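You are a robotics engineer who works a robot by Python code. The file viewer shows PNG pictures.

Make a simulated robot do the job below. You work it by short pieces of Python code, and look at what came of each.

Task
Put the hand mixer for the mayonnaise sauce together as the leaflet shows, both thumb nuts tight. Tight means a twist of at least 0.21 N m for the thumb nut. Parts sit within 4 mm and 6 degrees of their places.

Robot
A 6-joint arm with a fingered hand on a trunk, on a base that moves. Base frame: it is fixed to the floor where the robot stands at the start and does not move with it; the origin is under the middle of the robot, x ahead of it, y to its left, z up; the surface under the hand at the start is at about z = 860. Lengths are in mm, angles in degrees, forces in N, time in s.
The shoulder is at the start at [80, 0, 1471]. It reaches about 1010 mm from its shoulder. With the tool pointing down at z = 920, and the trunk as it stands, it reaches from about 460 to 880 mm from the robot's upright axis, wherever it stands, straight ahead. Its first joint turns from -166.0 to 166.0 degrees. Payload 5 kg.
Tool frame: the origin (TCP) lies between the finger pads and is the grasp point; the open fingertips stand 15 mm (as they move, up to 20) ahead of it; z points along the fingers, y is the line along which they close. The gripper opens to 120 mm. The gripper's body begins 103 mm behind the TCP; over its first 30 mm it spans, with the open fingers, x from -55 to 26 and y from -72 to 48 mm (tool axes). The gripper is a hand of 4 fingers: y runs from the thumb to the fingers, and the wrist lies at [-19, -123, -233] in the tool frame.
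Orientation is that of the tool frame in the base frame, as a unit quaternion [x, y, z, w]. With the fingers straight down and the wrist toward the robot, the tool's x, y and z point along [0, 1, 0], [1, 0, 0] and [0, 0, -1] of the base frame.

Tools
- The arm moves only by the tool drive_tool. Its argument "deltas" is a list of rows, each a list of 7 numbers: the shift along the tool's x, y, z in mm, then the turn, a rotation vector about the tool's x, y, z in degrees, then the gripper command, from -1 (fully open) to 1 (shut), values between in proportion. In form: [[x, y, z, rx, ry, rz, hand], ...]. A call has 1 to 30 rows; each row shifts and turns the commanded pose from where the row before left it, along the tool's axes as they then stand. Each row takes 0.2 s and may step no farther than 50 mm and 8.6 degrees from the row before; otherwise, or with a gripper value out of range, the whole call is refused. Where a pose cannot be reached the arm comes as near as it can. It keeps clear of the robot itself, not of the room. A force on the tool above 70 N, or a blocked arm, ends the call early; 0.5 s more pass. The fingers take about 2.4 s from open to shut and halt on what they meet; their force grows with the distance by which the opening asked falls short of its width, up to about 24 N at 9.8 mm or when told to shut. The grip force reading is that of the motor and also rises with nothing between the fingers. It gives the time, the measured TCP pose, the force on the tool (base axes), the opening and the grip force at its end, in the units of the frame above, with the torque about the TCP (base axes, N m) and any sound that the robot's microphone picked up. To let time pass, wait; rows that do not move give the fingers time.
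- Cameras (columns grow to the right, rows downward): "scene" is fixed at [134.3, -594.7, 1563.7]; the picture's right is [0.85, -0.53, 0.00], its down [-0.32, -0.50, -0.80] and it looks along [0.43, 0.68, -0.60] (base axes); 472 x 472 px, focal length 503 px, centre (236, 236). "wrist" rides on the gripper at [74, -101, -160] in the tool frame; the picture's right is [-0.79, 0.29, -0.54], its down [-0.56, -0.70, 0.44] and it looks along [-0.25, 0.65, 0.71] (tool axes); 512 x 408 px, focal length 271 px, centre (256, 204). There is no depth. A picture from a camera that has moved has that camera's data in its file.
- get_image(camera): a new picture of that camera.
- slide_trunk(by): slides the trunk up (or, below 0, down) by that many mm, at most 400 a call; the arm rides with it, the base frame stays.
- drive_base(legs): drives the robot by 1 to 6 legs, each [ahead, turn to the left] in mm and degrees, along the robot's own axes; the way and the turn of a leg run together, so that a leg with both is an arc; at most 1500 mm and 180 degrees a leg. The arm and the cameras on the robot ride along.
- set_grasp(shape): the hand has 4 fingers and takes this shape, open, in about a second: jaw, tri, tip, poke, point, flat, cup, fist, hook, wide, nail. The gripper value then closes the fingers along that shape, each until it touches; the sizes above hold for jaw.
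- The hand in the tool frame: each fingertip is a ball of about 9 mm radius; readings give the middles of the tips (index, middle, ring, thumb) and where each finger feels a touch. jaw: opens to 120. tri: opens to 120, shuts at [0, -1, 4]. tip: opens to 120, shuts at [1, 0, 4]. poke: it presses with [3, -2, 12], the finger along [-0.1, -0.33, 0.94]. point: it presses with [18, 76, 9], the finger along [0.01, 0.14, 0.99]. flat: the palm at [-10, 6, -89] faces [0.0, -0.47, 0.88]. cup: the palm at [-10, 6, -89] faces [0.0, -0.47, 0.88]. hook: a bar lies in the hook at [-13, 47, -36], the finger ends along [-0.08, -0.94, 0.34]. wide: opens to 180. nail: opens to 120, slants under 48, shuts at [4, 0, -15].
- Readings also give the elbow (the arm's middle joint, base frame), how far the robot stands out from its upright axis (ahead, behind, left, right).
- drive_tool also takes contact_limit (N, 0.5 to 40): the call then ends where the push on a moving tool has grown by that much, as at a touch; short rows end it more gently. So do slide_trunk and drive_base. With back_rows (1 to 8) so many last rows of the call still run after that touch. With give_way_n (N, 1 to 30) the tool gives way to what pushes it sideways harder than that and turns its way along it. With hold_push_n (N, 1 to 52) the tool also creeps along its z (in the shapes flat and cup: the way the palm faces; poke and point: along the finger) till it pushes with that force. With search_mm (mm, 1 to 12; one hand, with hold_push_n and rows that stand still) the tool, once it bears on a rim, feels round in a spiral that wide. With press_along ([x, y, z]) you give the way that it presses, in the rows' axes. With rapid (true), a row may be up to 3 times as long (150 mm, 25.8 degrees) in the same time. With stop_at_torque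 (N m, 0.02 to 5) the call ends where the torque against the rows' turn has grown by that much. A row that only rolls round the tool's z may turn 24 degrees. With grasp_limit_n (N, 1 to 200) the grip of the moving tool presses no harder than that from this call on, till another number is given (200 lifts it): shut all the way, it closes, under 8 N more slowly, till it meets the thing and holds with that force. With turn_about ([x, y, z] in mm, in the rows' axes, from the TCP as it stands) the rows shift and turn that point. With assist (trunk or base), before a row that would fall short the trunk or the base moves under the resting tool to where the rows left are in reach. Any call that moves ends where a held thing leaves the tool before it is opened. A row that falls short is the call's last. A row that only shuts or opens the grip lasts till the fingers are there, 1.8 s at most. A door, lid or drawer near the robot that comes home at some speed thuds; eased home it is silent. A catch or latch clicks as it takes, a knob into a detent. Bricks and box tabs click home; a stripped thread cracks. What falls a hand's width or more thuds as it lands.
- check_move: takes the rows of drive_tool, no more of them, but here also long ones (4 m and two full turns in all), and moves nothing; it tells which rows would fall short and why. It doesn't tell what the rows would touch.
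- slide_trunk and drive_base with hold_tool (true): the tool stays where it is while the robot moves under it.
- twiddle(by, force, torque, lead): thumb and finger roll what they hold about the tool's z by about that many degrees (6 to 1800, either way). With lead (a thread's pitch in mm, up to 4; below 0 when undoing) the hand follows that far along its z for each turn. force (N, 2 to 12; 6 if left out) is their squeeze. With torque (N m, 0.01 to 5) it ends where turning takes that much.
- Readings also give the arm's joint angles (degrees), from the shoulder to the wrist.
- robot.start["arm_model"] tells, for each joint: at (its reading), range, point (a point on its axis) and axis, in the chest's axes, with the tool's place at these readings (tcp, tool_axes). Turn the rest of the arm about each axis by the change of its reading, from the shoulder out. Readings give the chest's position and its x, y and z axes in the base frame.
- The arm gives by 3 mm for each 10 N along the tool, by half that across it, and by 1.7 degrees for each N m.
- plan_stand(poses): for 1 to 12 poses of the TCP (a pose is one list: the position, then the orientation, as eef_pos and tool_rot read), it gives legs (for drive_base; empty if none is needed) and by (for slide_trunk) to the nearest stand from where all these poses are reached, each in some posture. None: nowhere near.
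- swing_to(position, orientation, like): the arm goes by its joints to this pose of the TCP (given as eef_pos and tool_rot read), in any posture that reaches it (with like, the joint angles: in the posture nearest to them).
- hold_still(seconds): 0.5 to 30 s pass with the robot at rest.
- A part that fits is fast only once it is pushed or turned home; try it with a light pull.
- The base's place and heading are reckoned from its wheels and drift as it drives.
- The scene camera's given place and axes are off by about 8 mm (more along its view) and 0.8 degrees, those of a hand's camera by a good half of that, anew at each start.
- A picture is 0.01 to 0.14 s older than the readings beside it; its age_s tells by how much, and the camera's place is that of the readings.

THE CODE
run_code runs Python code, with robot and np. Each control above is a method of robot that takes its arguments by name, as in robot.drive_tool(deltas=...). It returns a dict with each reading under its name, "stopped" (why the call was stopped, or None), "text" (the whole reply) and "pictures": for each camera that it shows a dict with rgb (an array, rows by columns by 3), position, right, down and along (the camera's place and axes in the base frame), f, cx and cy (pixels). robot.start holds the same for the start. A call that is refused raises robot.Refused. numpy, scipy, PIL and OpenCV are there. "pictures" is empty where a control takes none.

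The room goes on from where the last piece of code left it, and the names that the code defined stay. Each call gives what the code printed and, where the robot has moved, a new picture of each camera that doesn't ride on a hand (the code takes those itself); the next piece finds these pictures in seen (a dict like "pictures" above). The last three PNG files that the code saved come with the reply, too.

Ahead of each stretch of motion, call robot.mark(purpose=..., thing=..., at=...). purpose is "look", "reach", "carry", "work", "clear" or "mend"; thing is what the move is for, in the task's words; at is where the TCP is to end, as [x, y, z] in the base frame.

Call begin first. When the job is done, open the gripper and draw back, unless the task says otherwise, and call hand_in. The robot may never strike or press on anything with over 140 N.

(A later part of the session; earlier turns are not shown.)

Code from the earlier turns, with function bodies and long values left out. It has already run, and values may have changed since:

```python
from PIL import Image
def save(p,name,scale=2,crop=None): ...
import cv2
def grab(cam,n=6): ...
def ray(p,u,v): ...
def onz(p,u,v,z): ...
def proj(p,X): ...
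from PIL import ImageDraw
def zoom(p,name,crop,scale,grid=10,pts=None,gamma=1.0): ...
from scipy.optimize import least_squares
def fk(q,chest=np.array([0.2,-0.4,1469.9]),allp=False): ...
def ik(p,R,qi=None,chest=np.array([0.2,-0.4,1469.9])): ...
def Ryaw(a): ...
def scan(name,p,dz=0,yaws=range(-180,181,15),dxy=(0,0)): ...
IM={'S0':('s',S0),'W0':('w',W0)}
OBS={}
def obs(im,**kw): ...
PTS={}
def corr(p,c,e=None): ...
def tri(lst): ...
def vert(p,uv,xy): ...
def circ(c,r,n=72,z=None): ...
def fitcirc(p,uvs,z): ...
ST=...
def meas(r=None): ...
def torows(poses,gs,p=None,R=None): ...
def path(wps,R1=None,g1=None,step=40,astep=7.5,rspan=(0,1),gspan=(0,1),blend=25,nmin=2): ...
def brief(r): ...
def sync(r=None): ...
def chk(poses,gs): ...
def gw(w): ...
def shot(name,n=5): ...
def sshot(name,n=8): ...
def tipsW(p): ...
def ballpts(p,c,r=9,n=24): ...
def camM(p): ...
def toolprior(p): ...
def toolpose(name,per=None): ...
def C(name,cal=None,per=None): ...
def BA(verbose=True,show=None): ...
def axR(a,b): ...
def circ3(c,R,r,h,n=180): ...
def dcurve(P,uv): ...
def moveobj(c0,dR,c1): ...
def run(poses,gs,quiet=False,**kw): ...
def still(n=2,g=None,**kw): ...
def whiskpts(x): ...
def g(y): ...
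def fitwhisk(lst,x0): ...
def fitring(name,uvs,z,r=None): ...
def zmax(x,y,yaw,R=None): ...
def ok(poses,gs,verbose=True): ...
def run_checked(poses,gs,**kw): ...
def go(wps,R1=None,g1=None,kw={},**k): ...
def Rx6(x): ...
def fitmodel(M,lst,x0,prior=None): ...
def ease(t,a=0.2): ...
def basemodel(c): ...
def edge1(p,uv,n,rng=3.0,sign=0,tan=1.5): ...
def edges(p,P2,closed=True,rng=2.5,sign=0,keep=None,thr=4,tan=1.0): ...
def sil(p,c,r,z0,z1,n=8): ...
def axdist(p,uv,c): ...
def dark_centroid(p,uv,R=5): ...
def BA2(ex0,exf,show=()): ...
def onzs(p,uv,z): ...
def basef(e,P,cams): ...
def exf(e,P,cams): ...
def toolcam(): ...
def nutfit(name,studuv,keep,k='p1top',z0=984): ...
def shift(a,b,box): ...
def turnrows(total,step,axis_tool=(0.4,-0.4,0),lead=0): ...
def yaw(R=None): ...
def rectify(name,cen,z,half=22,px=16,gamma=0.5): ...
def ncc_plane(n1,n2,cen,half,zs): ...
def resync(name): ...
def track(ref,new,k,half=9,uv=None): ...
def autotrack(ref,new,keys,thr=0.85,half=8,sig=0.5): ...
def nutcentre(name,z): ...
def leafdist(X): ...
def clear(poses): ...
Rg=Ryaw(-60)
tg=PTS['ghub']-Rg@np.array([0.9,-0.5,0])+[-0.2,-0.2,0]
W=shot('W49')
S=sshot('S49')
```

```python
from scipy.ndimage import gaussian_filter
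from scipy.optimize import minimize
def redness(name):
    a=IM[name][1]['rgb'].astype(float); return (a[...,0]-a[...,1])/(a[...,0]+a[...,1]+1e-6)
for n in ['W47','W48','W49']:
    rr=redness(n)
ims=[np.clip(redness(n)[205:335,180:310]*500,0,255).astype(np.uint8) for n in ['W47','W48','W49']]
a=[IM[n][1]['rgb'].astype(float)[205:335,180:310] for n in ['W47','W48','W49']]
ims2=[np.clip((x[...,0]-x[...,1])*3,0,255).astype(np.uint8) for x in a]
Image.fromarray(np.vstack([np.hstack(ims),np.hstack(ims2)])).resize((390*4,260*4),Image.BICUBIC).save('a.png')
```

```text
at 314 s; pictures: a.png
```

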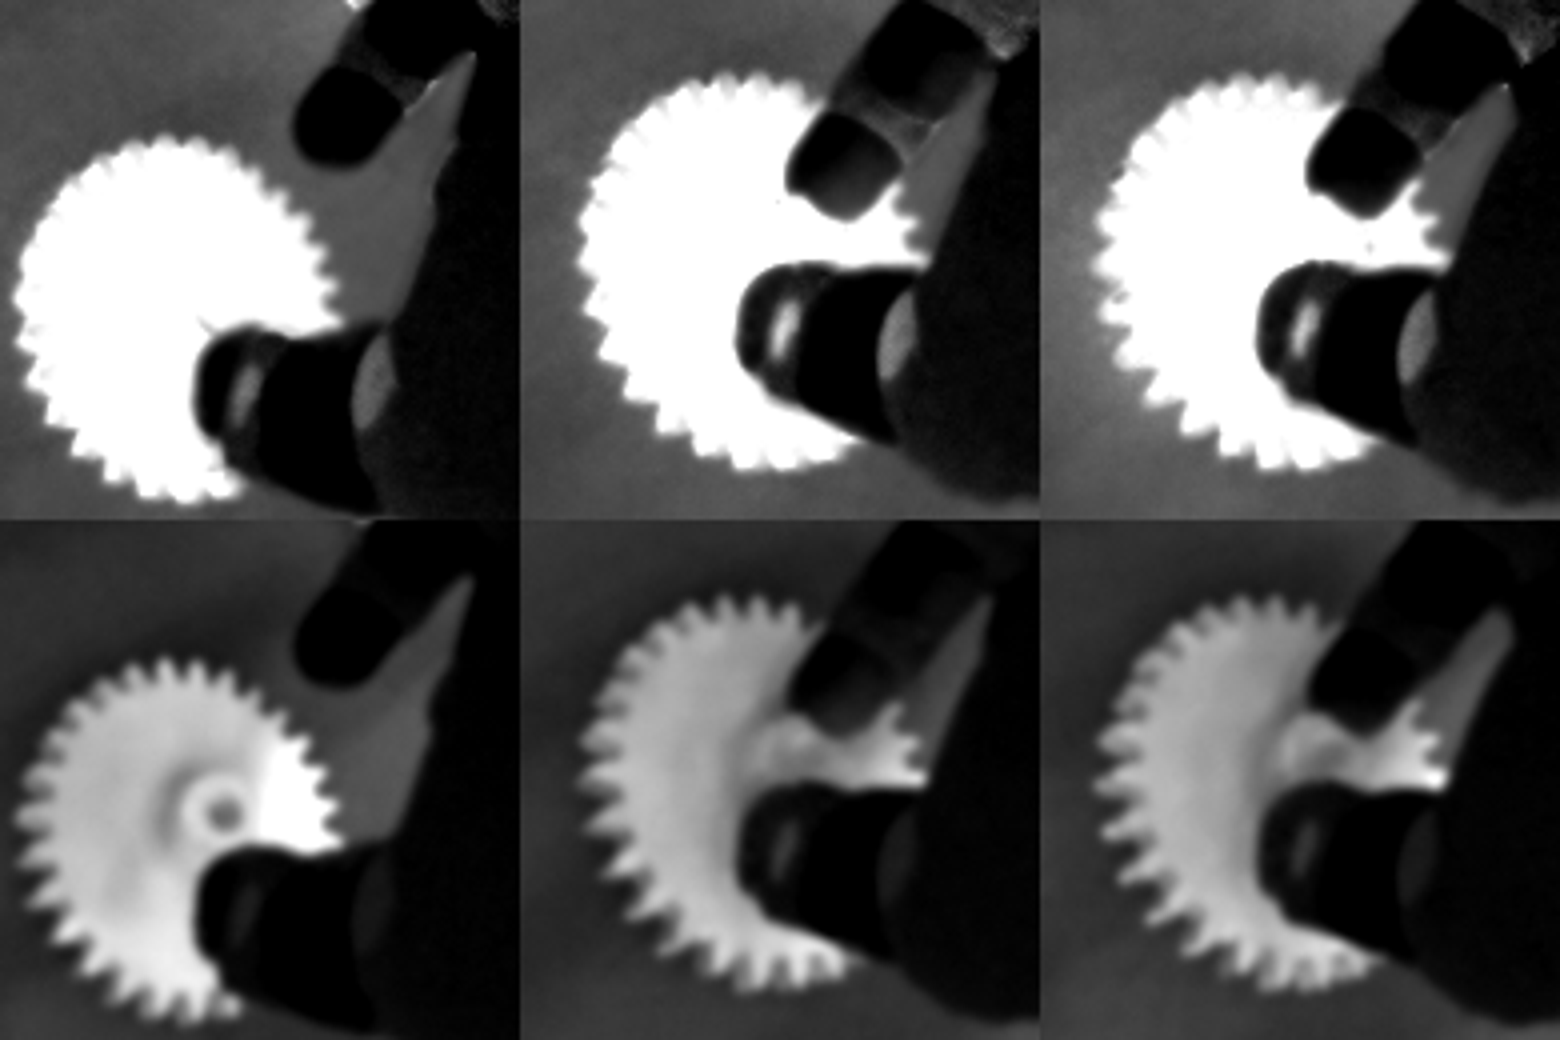

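```python
obs('W48',ghub=(252.8,263.7,0.6))
def gearshift(ref,new,verbose=True):
    # gear model in the tool frame of the reference picture
    A=IM[ref][1]['rgb'].astype(np.float32); B=IM[new][1]['rgb'].astype(np.float32)
    LA=np.log(A@[.3,.59,.11]+5).astype(np.float32); LB=np.log(B@[.3,.59,.11]+5).astype(np.float32)
    LA-=gaussian_filter(LA,4); LB-=gaussian_filter(LB,4)
    tc=toolcam(); out=[]
    for k in range(28):
        a=np.radians(GA0+(k+.5)*360/28); t=np.radians(np.linspace(-9,9,13)); rs=np.linspace(29.5,34.5,8)
        Xg=np.stack([rs[:,None]*np.cos(a+t),rs[:,None]*np.sin(a+t),np.zeros((8,13))],-1).reshape(-1,3)
        Xt=GT0+Xg@GR0.T; uv=proj(tc,Xt).astype(np.float32)-0.5; m=uv.mean(0)
        if (m[0]>247 and m[1]<253) or (m[0]>256 and m[1]>269): continue
        s=lambda L,d: cv2.remap(L,(uv[:,0]+d[0])[None].astype(np.float32),(uv[:,1]+d[1])[None].astype(np.float32),cv2.INTER_CUBIC)[0]
        ta=s(LA,(0,0)); best=max(((np.corrcoef(ta,s(LB,(dx,dy)))[0,1],dx,dy) for dx in np.arange(-2.5,2.6,.125) for dy in np.arange(-2.5,2.6,.125)))
        out.append((Xg.mean(0),m+0.5,best))
        if verbose: print(m.round(0),np.round(best,2))
    return out
tp,tR=toolpose('W48'); GA0=169.3
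hubw=onz(C('W48'),252.8,263.7,887.0); print(hubw)
GT0=tR.T@(np.r_[hubw[:2],874.6]-tp); GR0=tR.T; print(GT0)
o=gearshift('W48','W49')
Xg=np.array([[37.6*np.cos(a),37.6*np.sin(a),0] for a in np.radians(GA0+np.arange(28)*360/28)])
zoom(IM['W48'][1],'b.png',(185,195,325,335),7,gamma=0.6,pts=proj(toolcam(),GT0+Xg@GR0.T))
```

```text
[634.50095433 -16.4170818  887.        ]
[ 1.92527884  0.94893375 17.23398238]
[277. 268.] [0.97 0.38 0.  ]
[274. 260.] [ 0.94 -0.25 -0.75]
[246. 231.] [ 0.95 -0.38  0.  ]
[239. 229.] [ 0.95 -0.5   0.12]
[231. 229.] [ 0.99 -0.38  0.38]
[224. 232.] [ 0.98 -0.25  0.38]
[218. 236.] [ 1.   -0.25  0.38]
[212. 241.] [ 0.99 -0.25  0.5 ]
[208. 249.] [ 0.99 -0.12  0.62]
[205. 258.] [0.99 0.12 0.5 ]
[205. 268.] [0.98 0.38 0.62]
[207. 278.] [0.98 0.62 0.62]
[211. 288.] [0.98 0.75 0.5 ]
[216. 296.] [0.98 0.88 0.38]
[224. 304.] [0.95 1.   0.5 ]
[232. 309.] [0.98 1.   0.38]
[241. 312.] [ 0.99  1.   -0.12]
[249. 312.] [ 0.96  0.88 -0.12]
at 314 s; pictures: b.png
```

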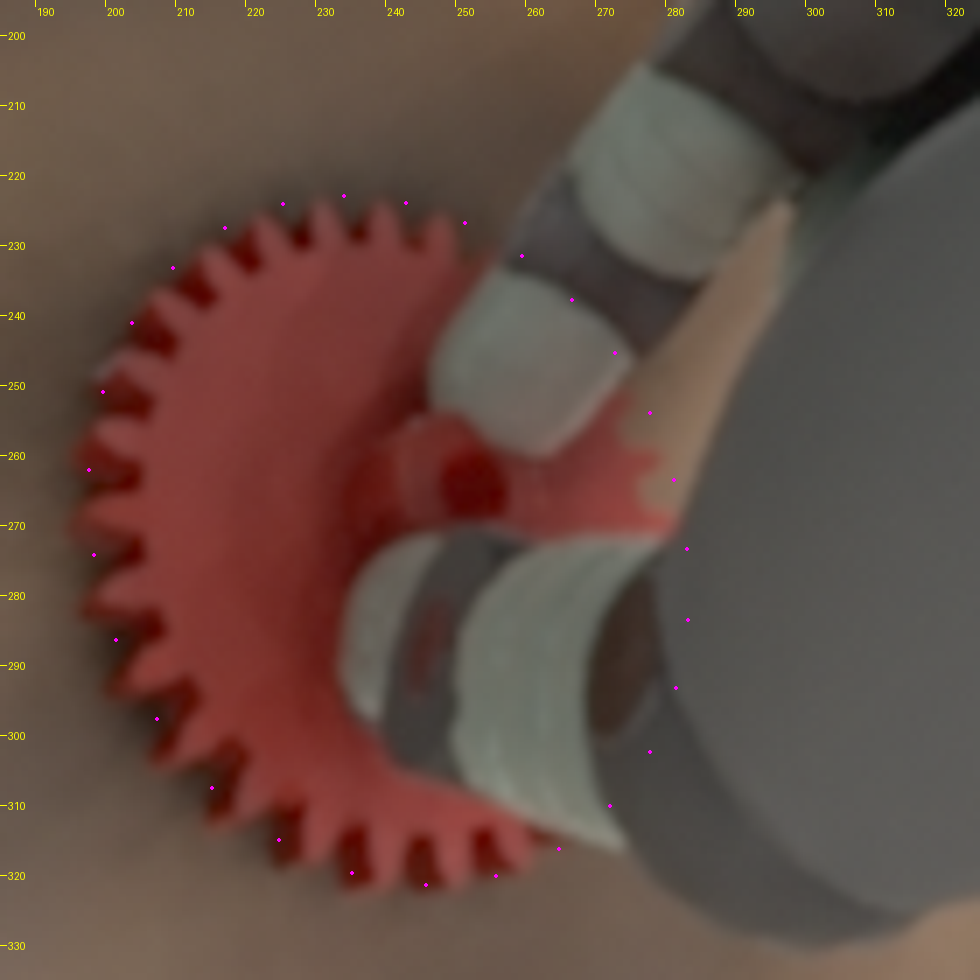

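```python
def lum(name,s=4):
    L=np.log(IM[name][1]['rgb'].astype(np.float32)@np.array([.3,.59,.11],np.float32)+5); return (L-gaussian_filter(L,s)).astype(np.float32)
def samp(L,uv): 
    from scipy.ndimage import map_coordinates
    return map_coordinates(L,[uv[:,1]-.5,uv[:,0]-.5],order=3)
HUBH=12.3
# gear frame: origin on the disc's top face, x toward the crank pin
def gpose(x): return np.array(x[:3]),Rx6(x)
xg47=np.r_[onz(C('W47'),236.2,278.2,874.6+HUBH)[:2],874.6,0,0,169.3]
def gearfit(name,x0,hole,ref='W47',xr=None,vis=None,cam=None,prior=None):
    xr=xg47 if xr is None else xr
    LA,LB=lum(ref),lum(name); cr=C(ref); cn=cam or C(name); pr,Rr=gpose(xr)
    pats=[]
    for k in range(28):
        t=np.radians((k+.5)*360/28+np.linspace(-8,8,13)); rs=np.linspace(29.5,35,8)
        Xg=np.stack([rs[:,None]*np.cos(t),rs[:,None]*np.sin(t),np.zeros((8,13))],-1).reshape(-1,3)
        ur=proj(cr,pr+Xg@Rr.T); m=ur.mean(0)
        if ref=='W47' and m[0]>232 and m[1]>281: continue
        p0,R0=gpose(x0); un=proj(cn,p0+Xg@R0.T); m=un.mean(0)
        if (m[0]>245 and m[1]<254) or (m[0]>254 and m[1]>266): continue
        ta=samp(LA,ur); best=(-1,)
        LBf=LB
        for dx in np.arange(-2,2.1,.25):
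            for dy in np.arange(-2,2.1,.25):
                v=cv2.remap(LB,(un[:,0]+dx-.5)[None].astype(np.float32),(un[:,1]+dy-.5)[None].astype(np.float32),cv2.INTER_CUBIC)[0]
                c=np.corrcoef(ta,v)[0,1]
                if c>best[0]: best=(c,dx,dy)
        if best[0]>0.7: pats.append((Xg.mean(0),proj(cn,p0+R0@Xg.mean(0))+best[1:],best[0]))
    X=np.array([p[0] for p in pats]); U=np.array([p[1] for p in pats])
    def f(x):
        p,R=gpose(x); r=[((proj(cn,p+X@R.T)-U)/.3).ravel(),(proj(cn,p+R@[0,0,HUBH])-hole)/.25]
        if prior is not None: r.append(np.atleast_1d(prior(x)))
        return np.concatenate(r)
    r=least_squares(f,x0,loss='soft_l1'); print(name,len(pats),r.x.round(2),'rms',np.sqrt((r.fun**2).mean()).round(2),'sd',np.sqrt(np.diag(np.linalg.inv(r.jac.T@r.jac))).round(2)); return r.x
def darkcen(name,uv,r=7):
    L=IM[name][1]['rgb'].astype(float)@[.3,.59,.11]; u0,v0=np.round(uv).astype(int)
    P=L[v0-r:v0+r,u0-r:u0+r]; lo=P.min(); hi=np.percentile(P,70); w=np.clip(((lo+hi)/2+ (hi-lo)*.2-P)/((hi-lo)*.4),0,1)
    vv,uu=np.mgrid[v0-r:v0+r,u0-r:u0+r]+.5; w*=((uu-uv[0])**2+(vv-uv[1])**2<(r-.5)**2)
    return np.array([(w*uu).sum(),(w*vv).sum()])/w.sum()
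h47,h48,h49=darkcen('W47',(236.2,278.2)),darkcen('W48',(252.8,263.7)),darkcen('W49',(252.8,263.7)); print(h47,h48,h49)
xg47[:2]=onz(C('W47'),*h47,874.6+HUBH)[:2]
x48=gearfit('W48',np.r_[634.5,-16.4,874.6,0,0,174.0],h48); x48=gearfit('W48',x48,h48)
x49=gearfit('W49',x48+[0.8,-.6,18.1,0,0,.8],h49); x49=gearfit('W49',x49,h49)
for n,x in (('W48',x48),('W49',x49)):
    tp,tR=toolpose(n); print(tR.T@(x[:3]-tp))
p,R=gpose(x49)
pp=[proj(C('S49'),p+R@[26.4*np.cos(np.radians(d)),26.4*np.sin(np.radians(d)),15.5]) for d in (-12.86,0,12.86)]; print(np.round(pp,1))
zoom(IM['S49'][1],'s.png',(270,260,325,305),16,gamma=0.7,pts=pp)
```

```text
[236.17620925 278.43126473] [252.53513606 264.7500367 ] [252.57118752 264.69347263]
W48 15 [633.93 -15.93 874.39   0.09  -0.49 174.87] rms 0.41 sd [0.08 0.33 0.51 0.54 0.53 0.22]
W48 15 [633.94 -15.81 874.64  -0.11  -0.29 174.79] rms 0.81 sd [0.08 0.33 0.51 0.56 0.53 0.23]
W49 15 [634.69 -16.77 892.65   0.22   0.24 175.45] rms 1.18 sd [0.08 0.37 0.56 0.58 0.52 0.24]
W49 15 [634.74 -16.87 892.53   0.11  -0.15 175.68] rms 1.08 sd [0.08 0.36 0.54 0.56 0.52 0.23]
[ 1.74755693  0.13982706 17.19336906]
[ 1.41536194  0.57540865 17.68655019]
[[285.9 278.2]
 [287.2 280. ]
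 [289.2 281.6]]
at 314 s; pictures: s.png
```

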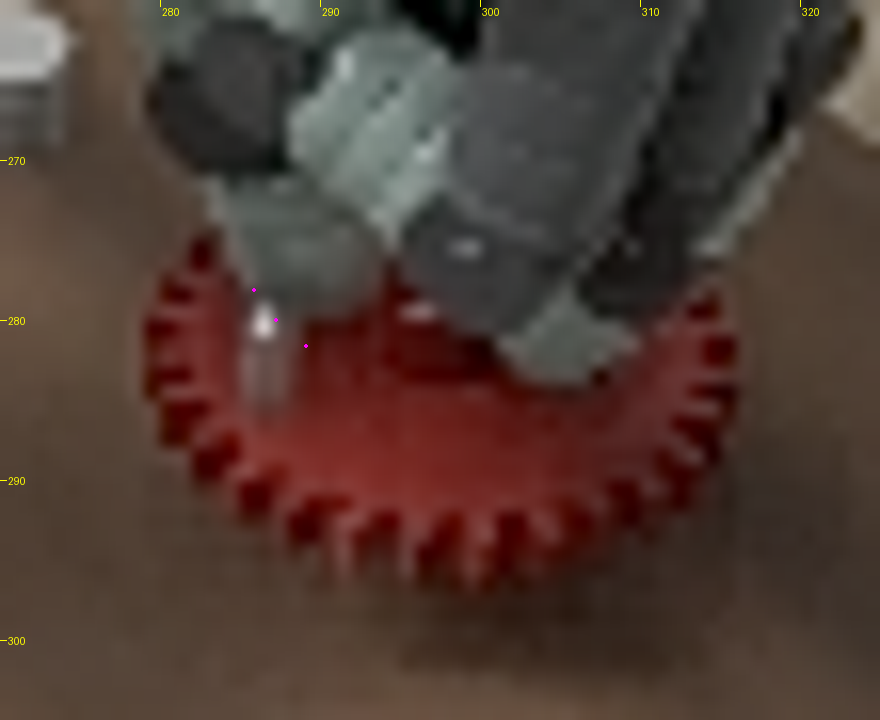

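```python
Rm=Ryaw(33.9)
ps,gs=path([[ST['p'][0]-3,ST['p'][1]+2,965],[545,170,1034],[499,318,1034]],Rm,step=32,rspan=(0.08,0.9),blend=45)
print(len(ps),clear(ps))
r=run_checked(ps,gs)
W=shot('W50'); W['usecmd']=False
keys=['ax','wt3','fh','p1top','p2top','pinkA','pinkB','pinkC','pinkD','lfBL','bc2']
pts=proj(C('W50'),np.array([PTS[k] for k in keys])); print(dict(zip(keys,pts.round(1).tolist())))
zoom(W,'w.png',(0,0,512,408),2,grid=50,gamma=0.8,pts=pts)
zoom(W,'b.png',(140,190,290,340),6.5,gamma=0.8,pts=pts)
```

```text
20 [ 78. 193.  66. 123. 199. 120. 113. 149.  97.]
t 318.0 pos [ 498.5  317.8 1035.3] cmd-meas [ 0.5  0.2 -1.3] rot err [ 0.31  0.09 -0.15] F [-0.2, 0.5, -0.4] T [0.02, 0.02, -0.01] w 12.2 gf 5.5 stopped None
    fingertips: [[1.6, 15.4, 4.8], [-10.9, -3.2, -68.9], [-32.8, -4.9, -76.6], [1.5, -16.6, 3.0]]
    touch: [[2.9, 8.2, 4.5], -, -, [1.6, -9.0, 4.5]]
    joint angles: [-35.5, 5.6, 0.0, 109.6, -1.1, -78.3, 1.3]
    joints allow a turn about the tool's z of: [90.0, -100.0]
    chest position: [-0.5, 0.1, 1560.4]
{'ax': [188.5, 287.1], 'wt3': [157.3, 234.5], 'fh': [131.1, 200.7], 'p1top': [100.6, 121.6], 'p2top': [219.2, 366.3], 'pinkA': [-34.6, 58.3], 'pinkB': [-80.4, -32.3], 'pinkC': [61.9, 61.9], 'pinkD': [125.9, 6.6], 'lfBL': [150.8, 127.0], 'bc2': [131.4, 164.3]}
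at 318 s; pictures: scene, w.png, b.png
```

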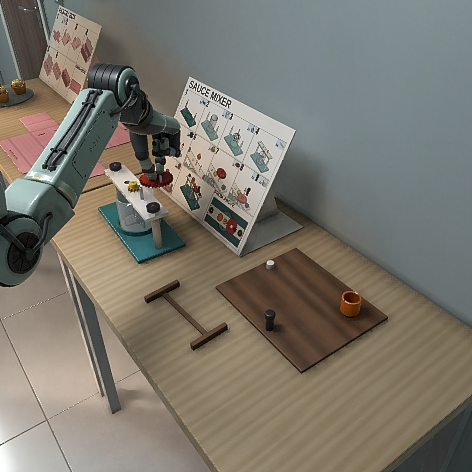

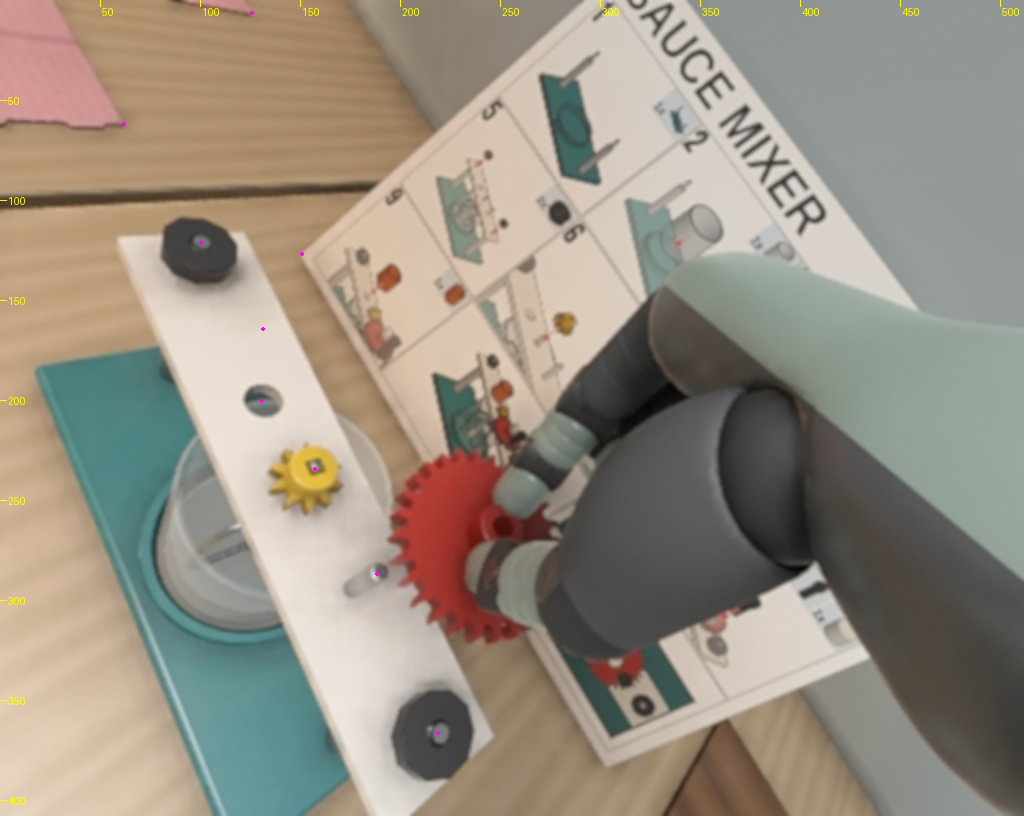

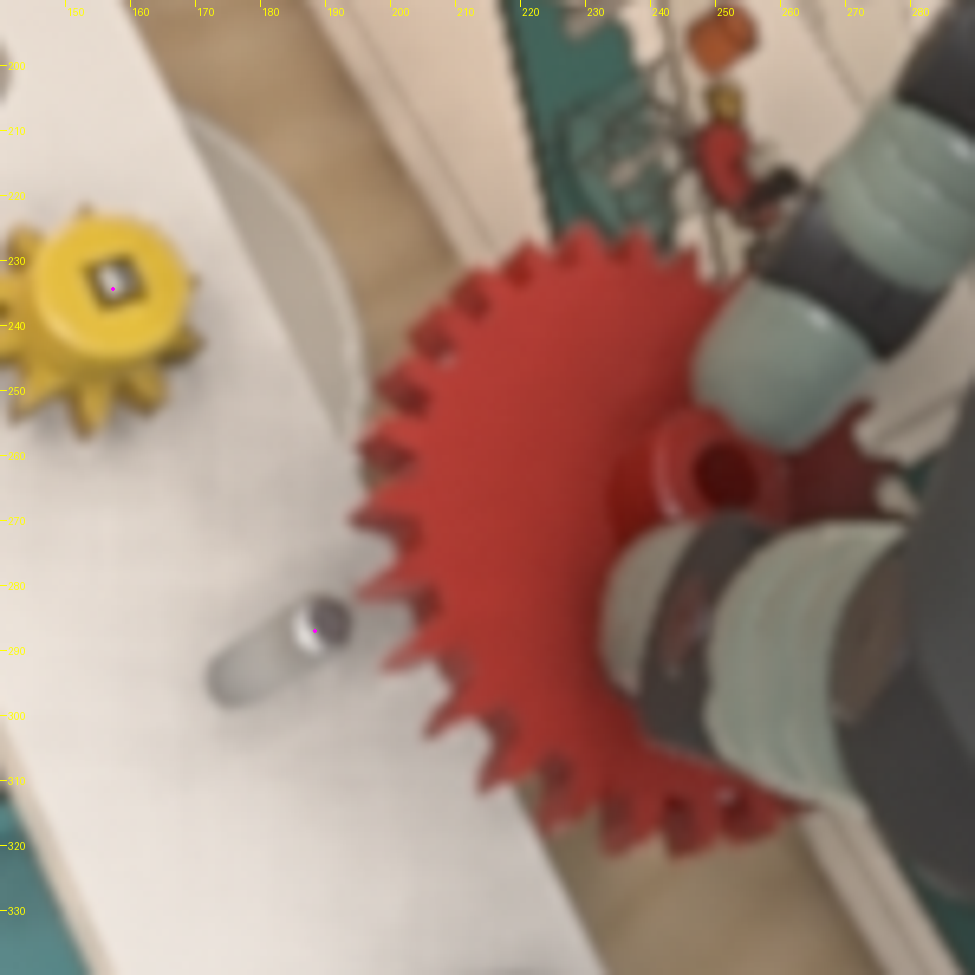

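```python
def tiles(name,keys,half=12,scale=12,gamma=0.8,file='a.png',cols=4):
    c=C(name); T=[]
    for k in keys:
        u=proj(c,PTS[k]); u0,v0=np.round(u).astype(int)
        zoom(IM[name][1],'t.jpg',(u0-half,v0-half,u0+half,v0+half),scale,grid=5,pts=[u],gamma=gamma); I=Image.open('t.jpg').copy(); ImageDraw.Draw(I).text((half*scale,2*half*scale-12),k,fill=(0,255,255)); T.append(np.array(I))
    while len(T)%cols: T.append(np.zeros_like(T[0]))
    Image.fromarray(np.vstack([np.hstack(T[i:i+cols]) for i in range(0,len(T),cols)])).save(file)
tiles('W50',['ax','wt3','fh','p1top','p2top','pinkC','pinkD','lfBL'])
print({k:np.round(v,1).tolist() for k,v in OBS.items() if k[1] in('ax','fh','wt3')})
tiles('W35',['ax','wt3','fh','p1top'],file='b.png')
tiles('W43',['ax','wt3','fh','p1top'],file='c.png')
```

```text
{('W24', 'wt3'): [243.3, 245.4, 0.7], ('W28', 'wt3'): [333.5, 369.3, 0.9], ('W35', 'wt3'): [142.6, 163.7, 0.7], ('W35', 'ax'): [191.6, 204.4, 0.5], ('W35', 'fh'): [100.6, 138.6], ('W24', 'ax'): [186.5, 198.7, 0.8], ('S33', 'fh'): [126.8, 182.4, 0.4], ('W36', 'wt3'): [145.2, 160.9, 0.5], ('W36', 'ax'): [195.8, 203.0, 0.5], ('W36', 'fh'): [101.8, 135.3, 0.5], ('W43', 'fh'): [219.0, 235.6], ('W43', 'ax'): [262.2, 339.6, 0.6], ('S43', 'ax'): [140.5, 187.9, 0.4], ('S43', 'wt3'): [133.0, 183.0, 0.5]}
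at 318 s; pictures: a.png, b.png, c.png
```

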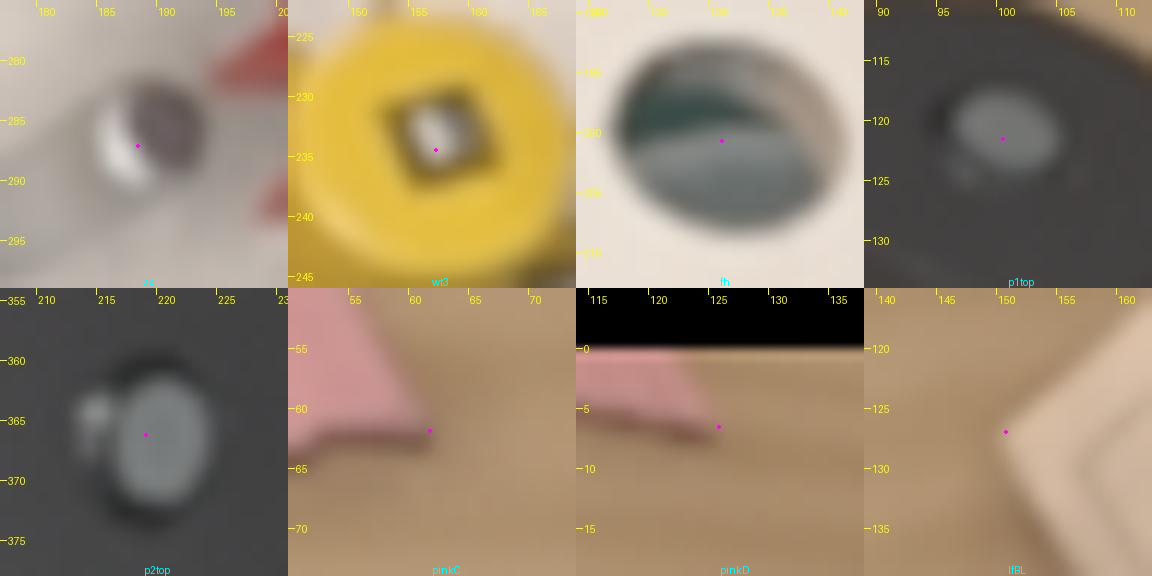

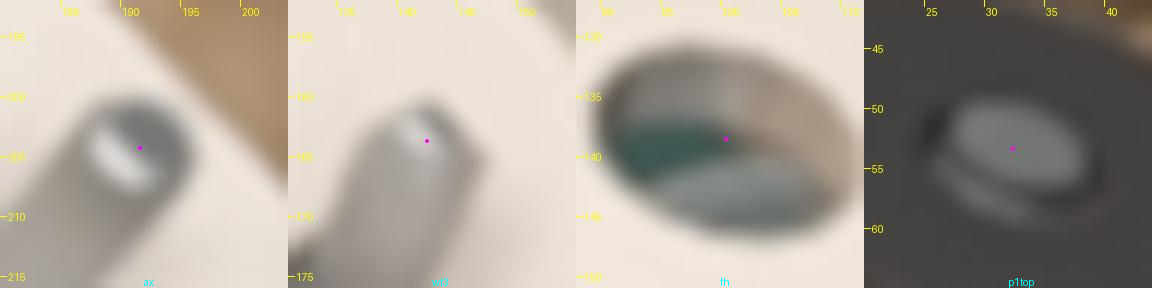

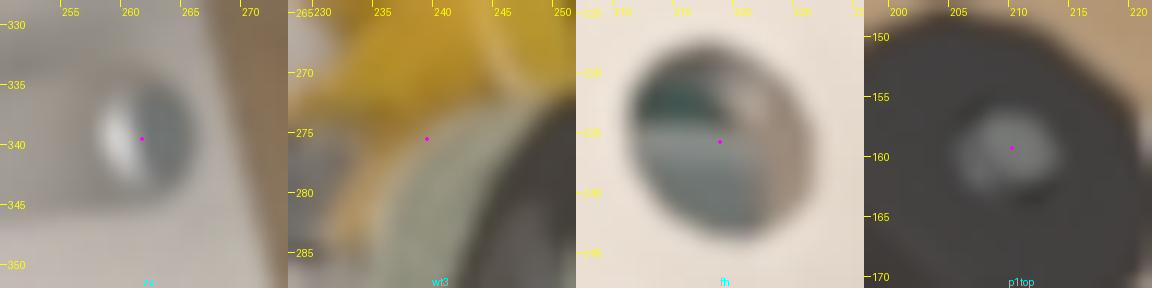

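```python
obs('W50',ax=(189.4,286.4),fh=(131.8,200.2),p1top=(100.9,120.8),p2top=(220.6,366.5),pinkC=(61.8,62.2,.6),pinkD=(125.8,6.9,.6),lfBL=(150.5,127.0,.7))
BA(show=['ax','fh','p1top','p2top','wt3'])
tp,tR=toolpose('W50'); print(tp,meas()[0],yaw(tR))
t9,R9=toolpose('W49'); dR=tR@R9.T
p0=tp+dR@(x49[:3]-t9)
h50=darkcen('W50',(251.8,263.5)); print(h50)
x50=gearfit('W50',np.r_[p0,0,0,x49[5]+93.9],h50,ref='W49',xr=x49); x50=gearfit('W50',x50,h50,ref='W49',xr=x49)
x50b=gearfit('W50',x50,h50)
print(tR.T@(x50[:3]-tp))
Xg=np.array([[37.6*np.cos(a),37.6*np.sin(a),z] for a in np.radians(np.arange(28)*360/28) for z in (0,-7)])
p,R=gpose(x50)
zoom(W,'b.png',(185,210,295,330),8,gamma=0.7,pts=proj(C('W50'),p+Xg@R.T))
pc=onz(C('W50'),157.8,233.4,988.6); print('pinion centre',pc)
im=rectify('W50',pc,977.4,half=22,px=20,gamma=1.0); I=Image.fromarray(im); d=ImageDraw.Draw(I)
for k in range(10):
    a=np.radians(-1.7+k*36); X=440-15*np.sin(a)*20; Y=440-15*np.cos(a)*20; d.ellipse([X-3,Y-3,X+3,Y+3],fill=(0,0,255))
I.save('a.png')
```

```text
cal s [-0.28 -5.26 -3.58 -0.01 -0.42  1.27] w [ 0.38 -2.64  3.94 -0.13 -0.35  0.08] sd w [0.39 0.37 0.44 0.07 0.07 0.05]
ax [460.8 328.1 999. ] [0.4 0.3 0.7]
fh [461.8 416.  971. ] [0.7 0.7 1.3]
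p1top [462.3 487.4 985.8] [0.3 0.4 0.6]
p2top [460.6 267.4 985.8] [0.3 0.3 0.6]
wt3 [461.6 375.7 988.9] [0.4 0.4 0.7]
rms 0.45 big []
tobs [ 0.3  0.9 -0.7 -0.1 -0.4  0.6  0.  -0.1  0.3  0.1 -0.2 -0.2  0.1 -0.7]
[ 498.01184546  317.58341332 1034.85944737] [ 498.5  317.8 1035.3] 34.013632604699275
[251.84095851 263.57391045]
W50 13 [ 498.26  319.73 1015.42   -2.04    1.08  267.65] rms 1.07 sd [0.43 0.08 0.63 0.46 0.45 0.22]
W50 13 [ 498.51  319.76 1015.07   -2.25    1.5   267.5 ] rms 1.55 sd [0.44 0.09 0.66 0.58 0.61 0.3 ]
W50 12 [ 498.62  319.5  1015.29   -2.92    0.43  267.38] rms 1.36 sd [0.58 0.12 0.88 0.72 0.86 0.35]
[ 1.61051816  1.64164403 19.78355206]
pinion centre [461.82660133 376.3024877  988.6       ]
at 318 s; pictures: b.png, a.png
```

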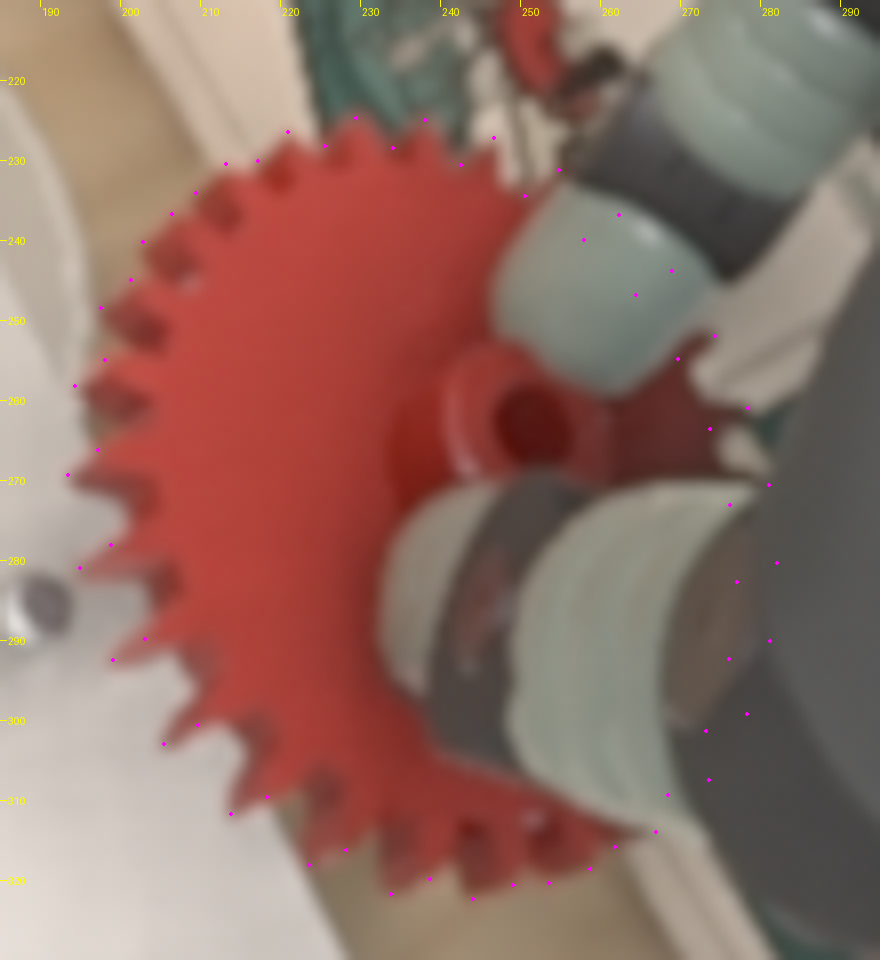

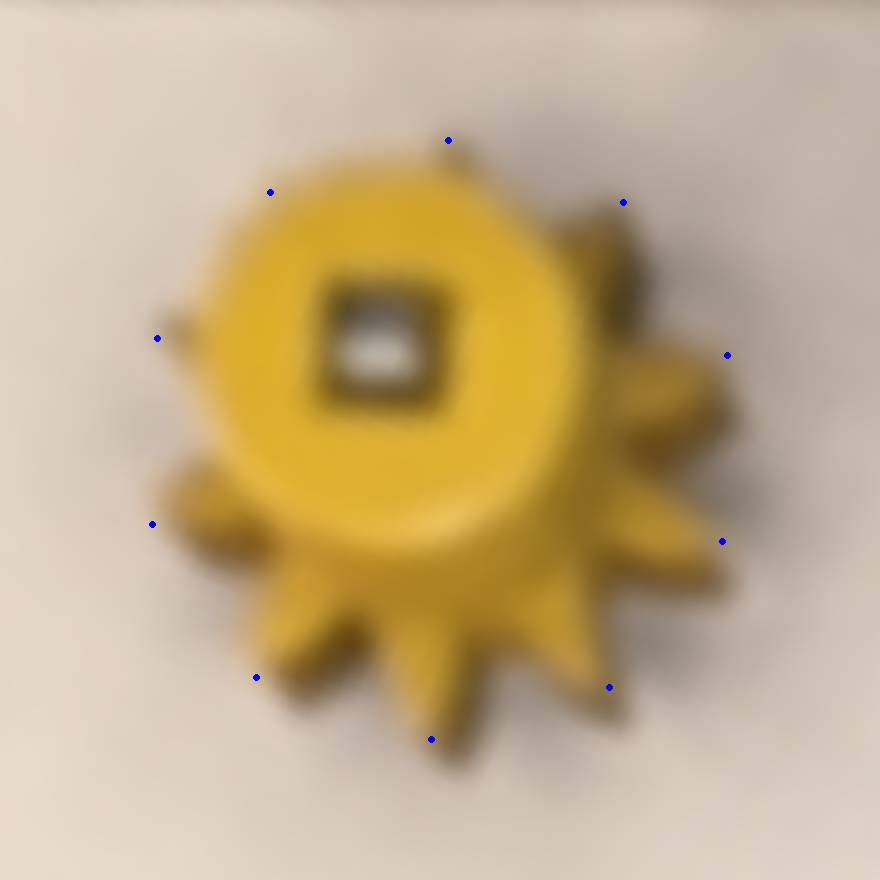

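```python
S=sshot('S50',16)
c=C('S50')
def gpts(x,r=37.5,zs=(0,-7)):
    p,R=gpose(x); return p+np.array([[r*np.cos(a),r*np.sin(a),z] for a in np.radians(np.arange(28)*360/28) for z in zs])@R.T
xa=np.r_[p0,0,0,268]
lm=np.array([PTS[k] for k in ['ax','p1top','p2top','fh']]+[pc])
zoom(S,'a.png',(108,158,183,218),14,gamma=0.8,pts=np.vstack([proj(c,gpts(x50)),proj(c,lm)]))
zoom(S,'b.png',(108,158,183,218),14,gamma=0.8,pts=np.vstack([proj(c,gpts(xa)),proj(c,lm)]))
zoom(S,'c.png',(108,158,183,218),14,gamma=0.8)
print(xa,x50)
```

```text
[ 497.72757724  319.00853829 1017.16660665    0.            0.          268.        ] [ 498.5058336   319.75845136 1015.0679623    -2.25209528    1.50311419  267.50039296]
at 318 s; pictures: a.png, b.png, c.png
```

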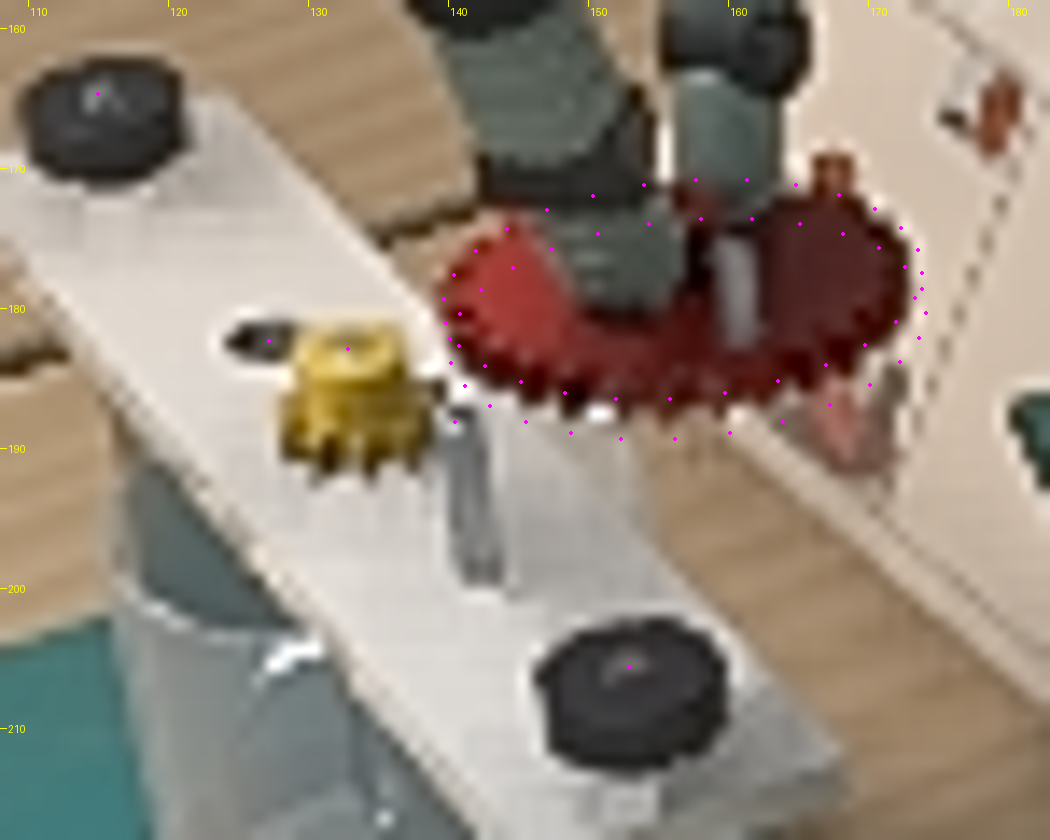

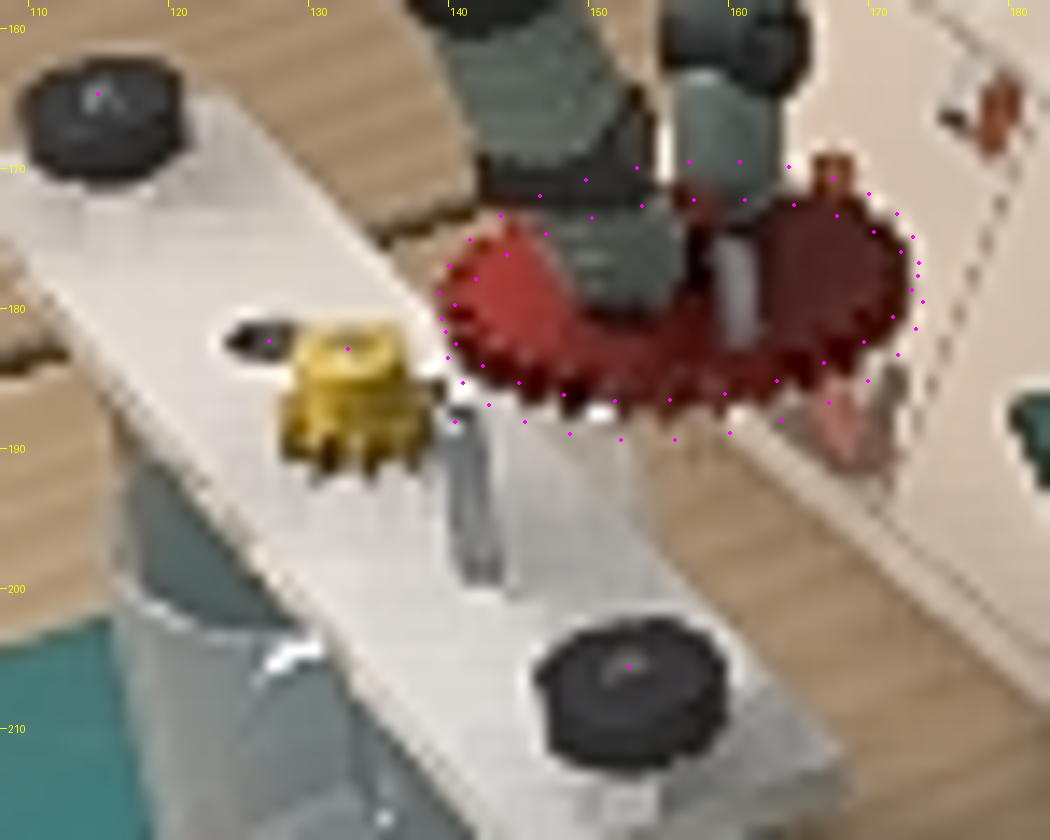

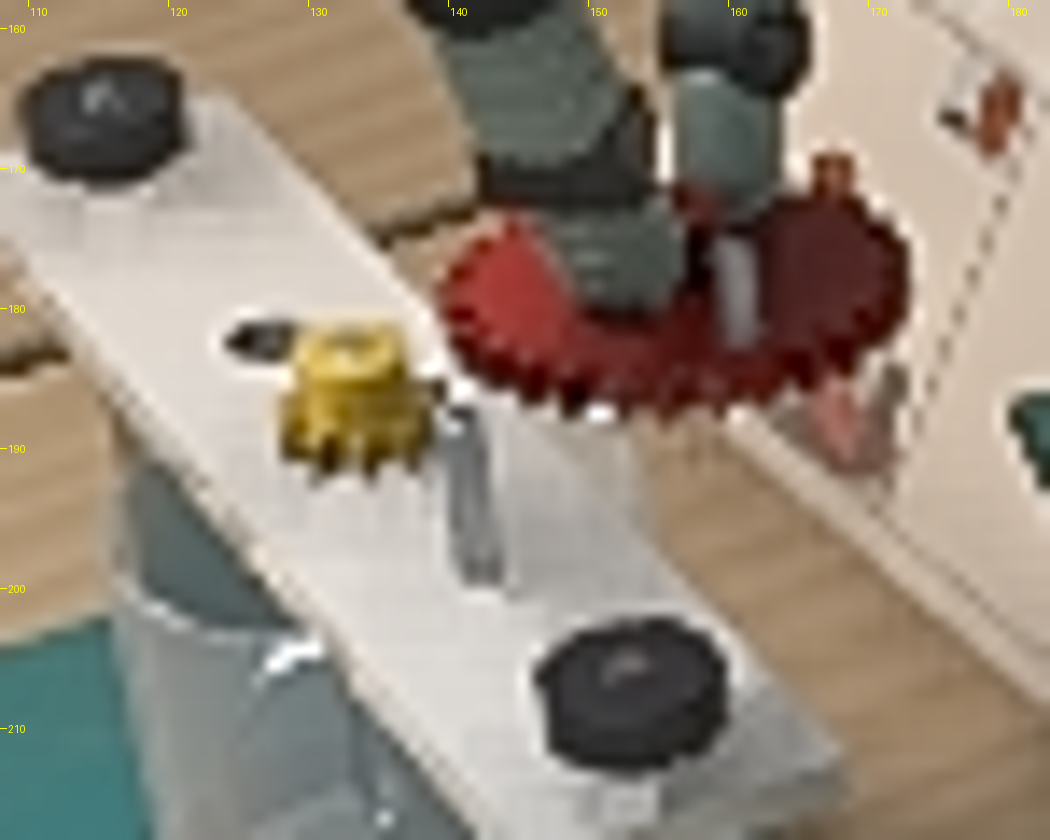

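```python
def gear_outline(sh):
    rt,rr,wb,wt,T=sh; P=[]
    for k in range(28):
        a=np.radians(k*360/28); e=np.array([np.cos(a),np.sin(a)]); n=np.array([-e[1],e[0]])
        P+= [rr*e-wb*n,rt*e-wt*n,rt*e+wt*n,rr*e+wb*n]
    return np.array(P)
def gear_masks(cam,x,sh,box,sig,ss=8):
    p,R=gpose(x); O=gear_outline(sh); u0,v0,u1,v1=box
    f=lambda z:np.round(((proj(cam,p+np.c_[O,np.full(len(O),z)]@R.T)-[u0,v0])*ss-.5)*16).astype(np.int32)
    A,B=f(0),f(-sh[4]); H,Wd=(v1-v0)*ss,(u1-u0)*ss
    top=np.zeros((H,Wd),np.uint8); cv2.fillPoly(top,[A],255,cv2.LINE_AA,4)
    sil=top.copy(); cv2.fillPoly(sil,[B],255,cv2.LINE_AA,4)
    for i in range(len(O)):
        j=(i+1)%len(O); cv2.fillConvexPoly(sil,np.array([A[i],A[j],B[j],B[i]]),255,cv2.LINE_AA,4)
    g=lambda m:cv2.resize(cv2.GaussianBlur(m.astype(np.float32)/255,(0,0),sig*ss),(u1-u0,v1-v0),interpolation=cv2.INTER_AREA)
    return g(top),g(sil)
class GV:
    def __init__(s,name,x,box,occ,band,nsec,sig):
        s.name=name; s.box=box; s.cam=C(name); s.sig=sig; u0,v0,u1,v1=box
        s.I=IM[name][1]['rgb'][v0:v1,u0:u1].astype(float)@[.3,.59,.11]
        top,sil=gear_masks(s.cam,x,SH,box,band)
        vv,uu=np.mgrid[v0:v1,u0:u1]+.5
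        m=(sil>.06)&(top<.94)&~occ(uu,vv); c=proj(s.cam,x[:3]); sec=((np.arctan2(vv-c[1],uu-c[0])+np.pi)/(2*np.pi)*nsec).astype(int)
        s.P=[np.where(m&(sec==k)) for k in range(nsec)]; s.P=[p for p in s.P if len(p[0])>14]; s.m=m
    def res(s,x,sh,img=False):
        top,sil=gear_masks(s.cam,x,sh,s.box,s.sig); r=[]; M=np.zeros_like(s.I)
        for p in s.P:
            A=np.c_[top[p],(sil-top)[p],1-sil[p]]; y=s.I[p]
            lam=0.03; k=np.linalg.lstsq(np.vstack([A,[lam,-lam*1.5,0]]),np.r_[y,0],rcond=None)[0]; r.append((A@k-y)/(0.1*y.std()+1.5)); M[p]=A@k
        return M if img else np.concatenate(r)
SH=np.array([37.5,32.,2.4,0.5,7.])
v50=GV('W50',x50,(185,215,290,330),lambda u,v:((u>246)&(v<251))|((u>259)&(v>268))|((u>250)&(v>268)&(v<310)),2.2,14,0.8)
v47=GV('W47',xg47,(178,232,272,336),lambda u,v:((u>232)&(v>283))|((u>251)&(v<250)),2.2,14,0.8)
s50=GV('S50',x50,(134,165,180,195),lambda u,v:((u>144)&(u<170)&(v<175))|((u>165)&(u<174)&(v>184))|((u<143)&(v>186.5))|((u<140)&(v>184)),1.3,10,0.3)
def fitall(x50,x47,sh):
    z0=np.r_[x50,x47[[0,1,2,5]],sh,0,0]
    def f(z):
        xs=z[:6].copy(); xs[0]+=z[15]; xs[2]+=z[16]
        return np.r_[v50.res(z[:6],z[10:15]),v47.res(np.r_[z[6:9],0,0,z[9]],z[10:15]),s50.res(xs,z[10:15])*.7,(z[8]-874.6)/.05,z[15:]/.15]
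    st=np.array([.15]*3+[.3]*3+[.15,.15,.15,.3]+[.15]*5+[.15,.15])
    def J(z): return np.array([(f(z+d)-f(z-d))/(2*d.sum()) for d in np.diag(st)]).T
    r=least_squares(f,z0,jac=J,loss='soft_l1',f_scale=1.5,max_nfev=14); print(r.x.round(2),np.sqrt((r.fun**2).mean())); print(np.sqrt(np.diag(np.linalg.inv(r.jac.T@r.jac))).round(2)); return r.x
import time; t=time.time(); z=fitall(x50,xg47,SH); print(time.time()-t)
def showfit(v,x,sh,sc):
    M=v.res(x,sh,True); return cv2.resize(np.clip(np.hstack([v.I,np.where(M>0,M,v.I*.4)]),0,255).astype(np.uint8),None,fx=sc,fy=sc,interpolation=cv2.INTER_NEAREST)
Image.fromarray(showfit(v50,z[:6],z[10:15],6)).save('a.png'); Image.fromarray(showfit(s50,z[:6],z[10:15],14)).save('b.png')
```

```text
[ 498.17  319.68 1015.67   -2.26    2.15  267.74  633.16  -16.31  874.96  169.42   36.86   31.68    2.33    0.69    8.16   -0.73    2.75] 2.680498649888976
[0.06 0.02 0.08 0.09 0.11 0.04 0.02 0.04 0.06 0.03 0.02 0.03 0.03 0.02 0.06 0.09 0.13]
11.66494870185852
at 318 s; pictures: a.png, b.png
```

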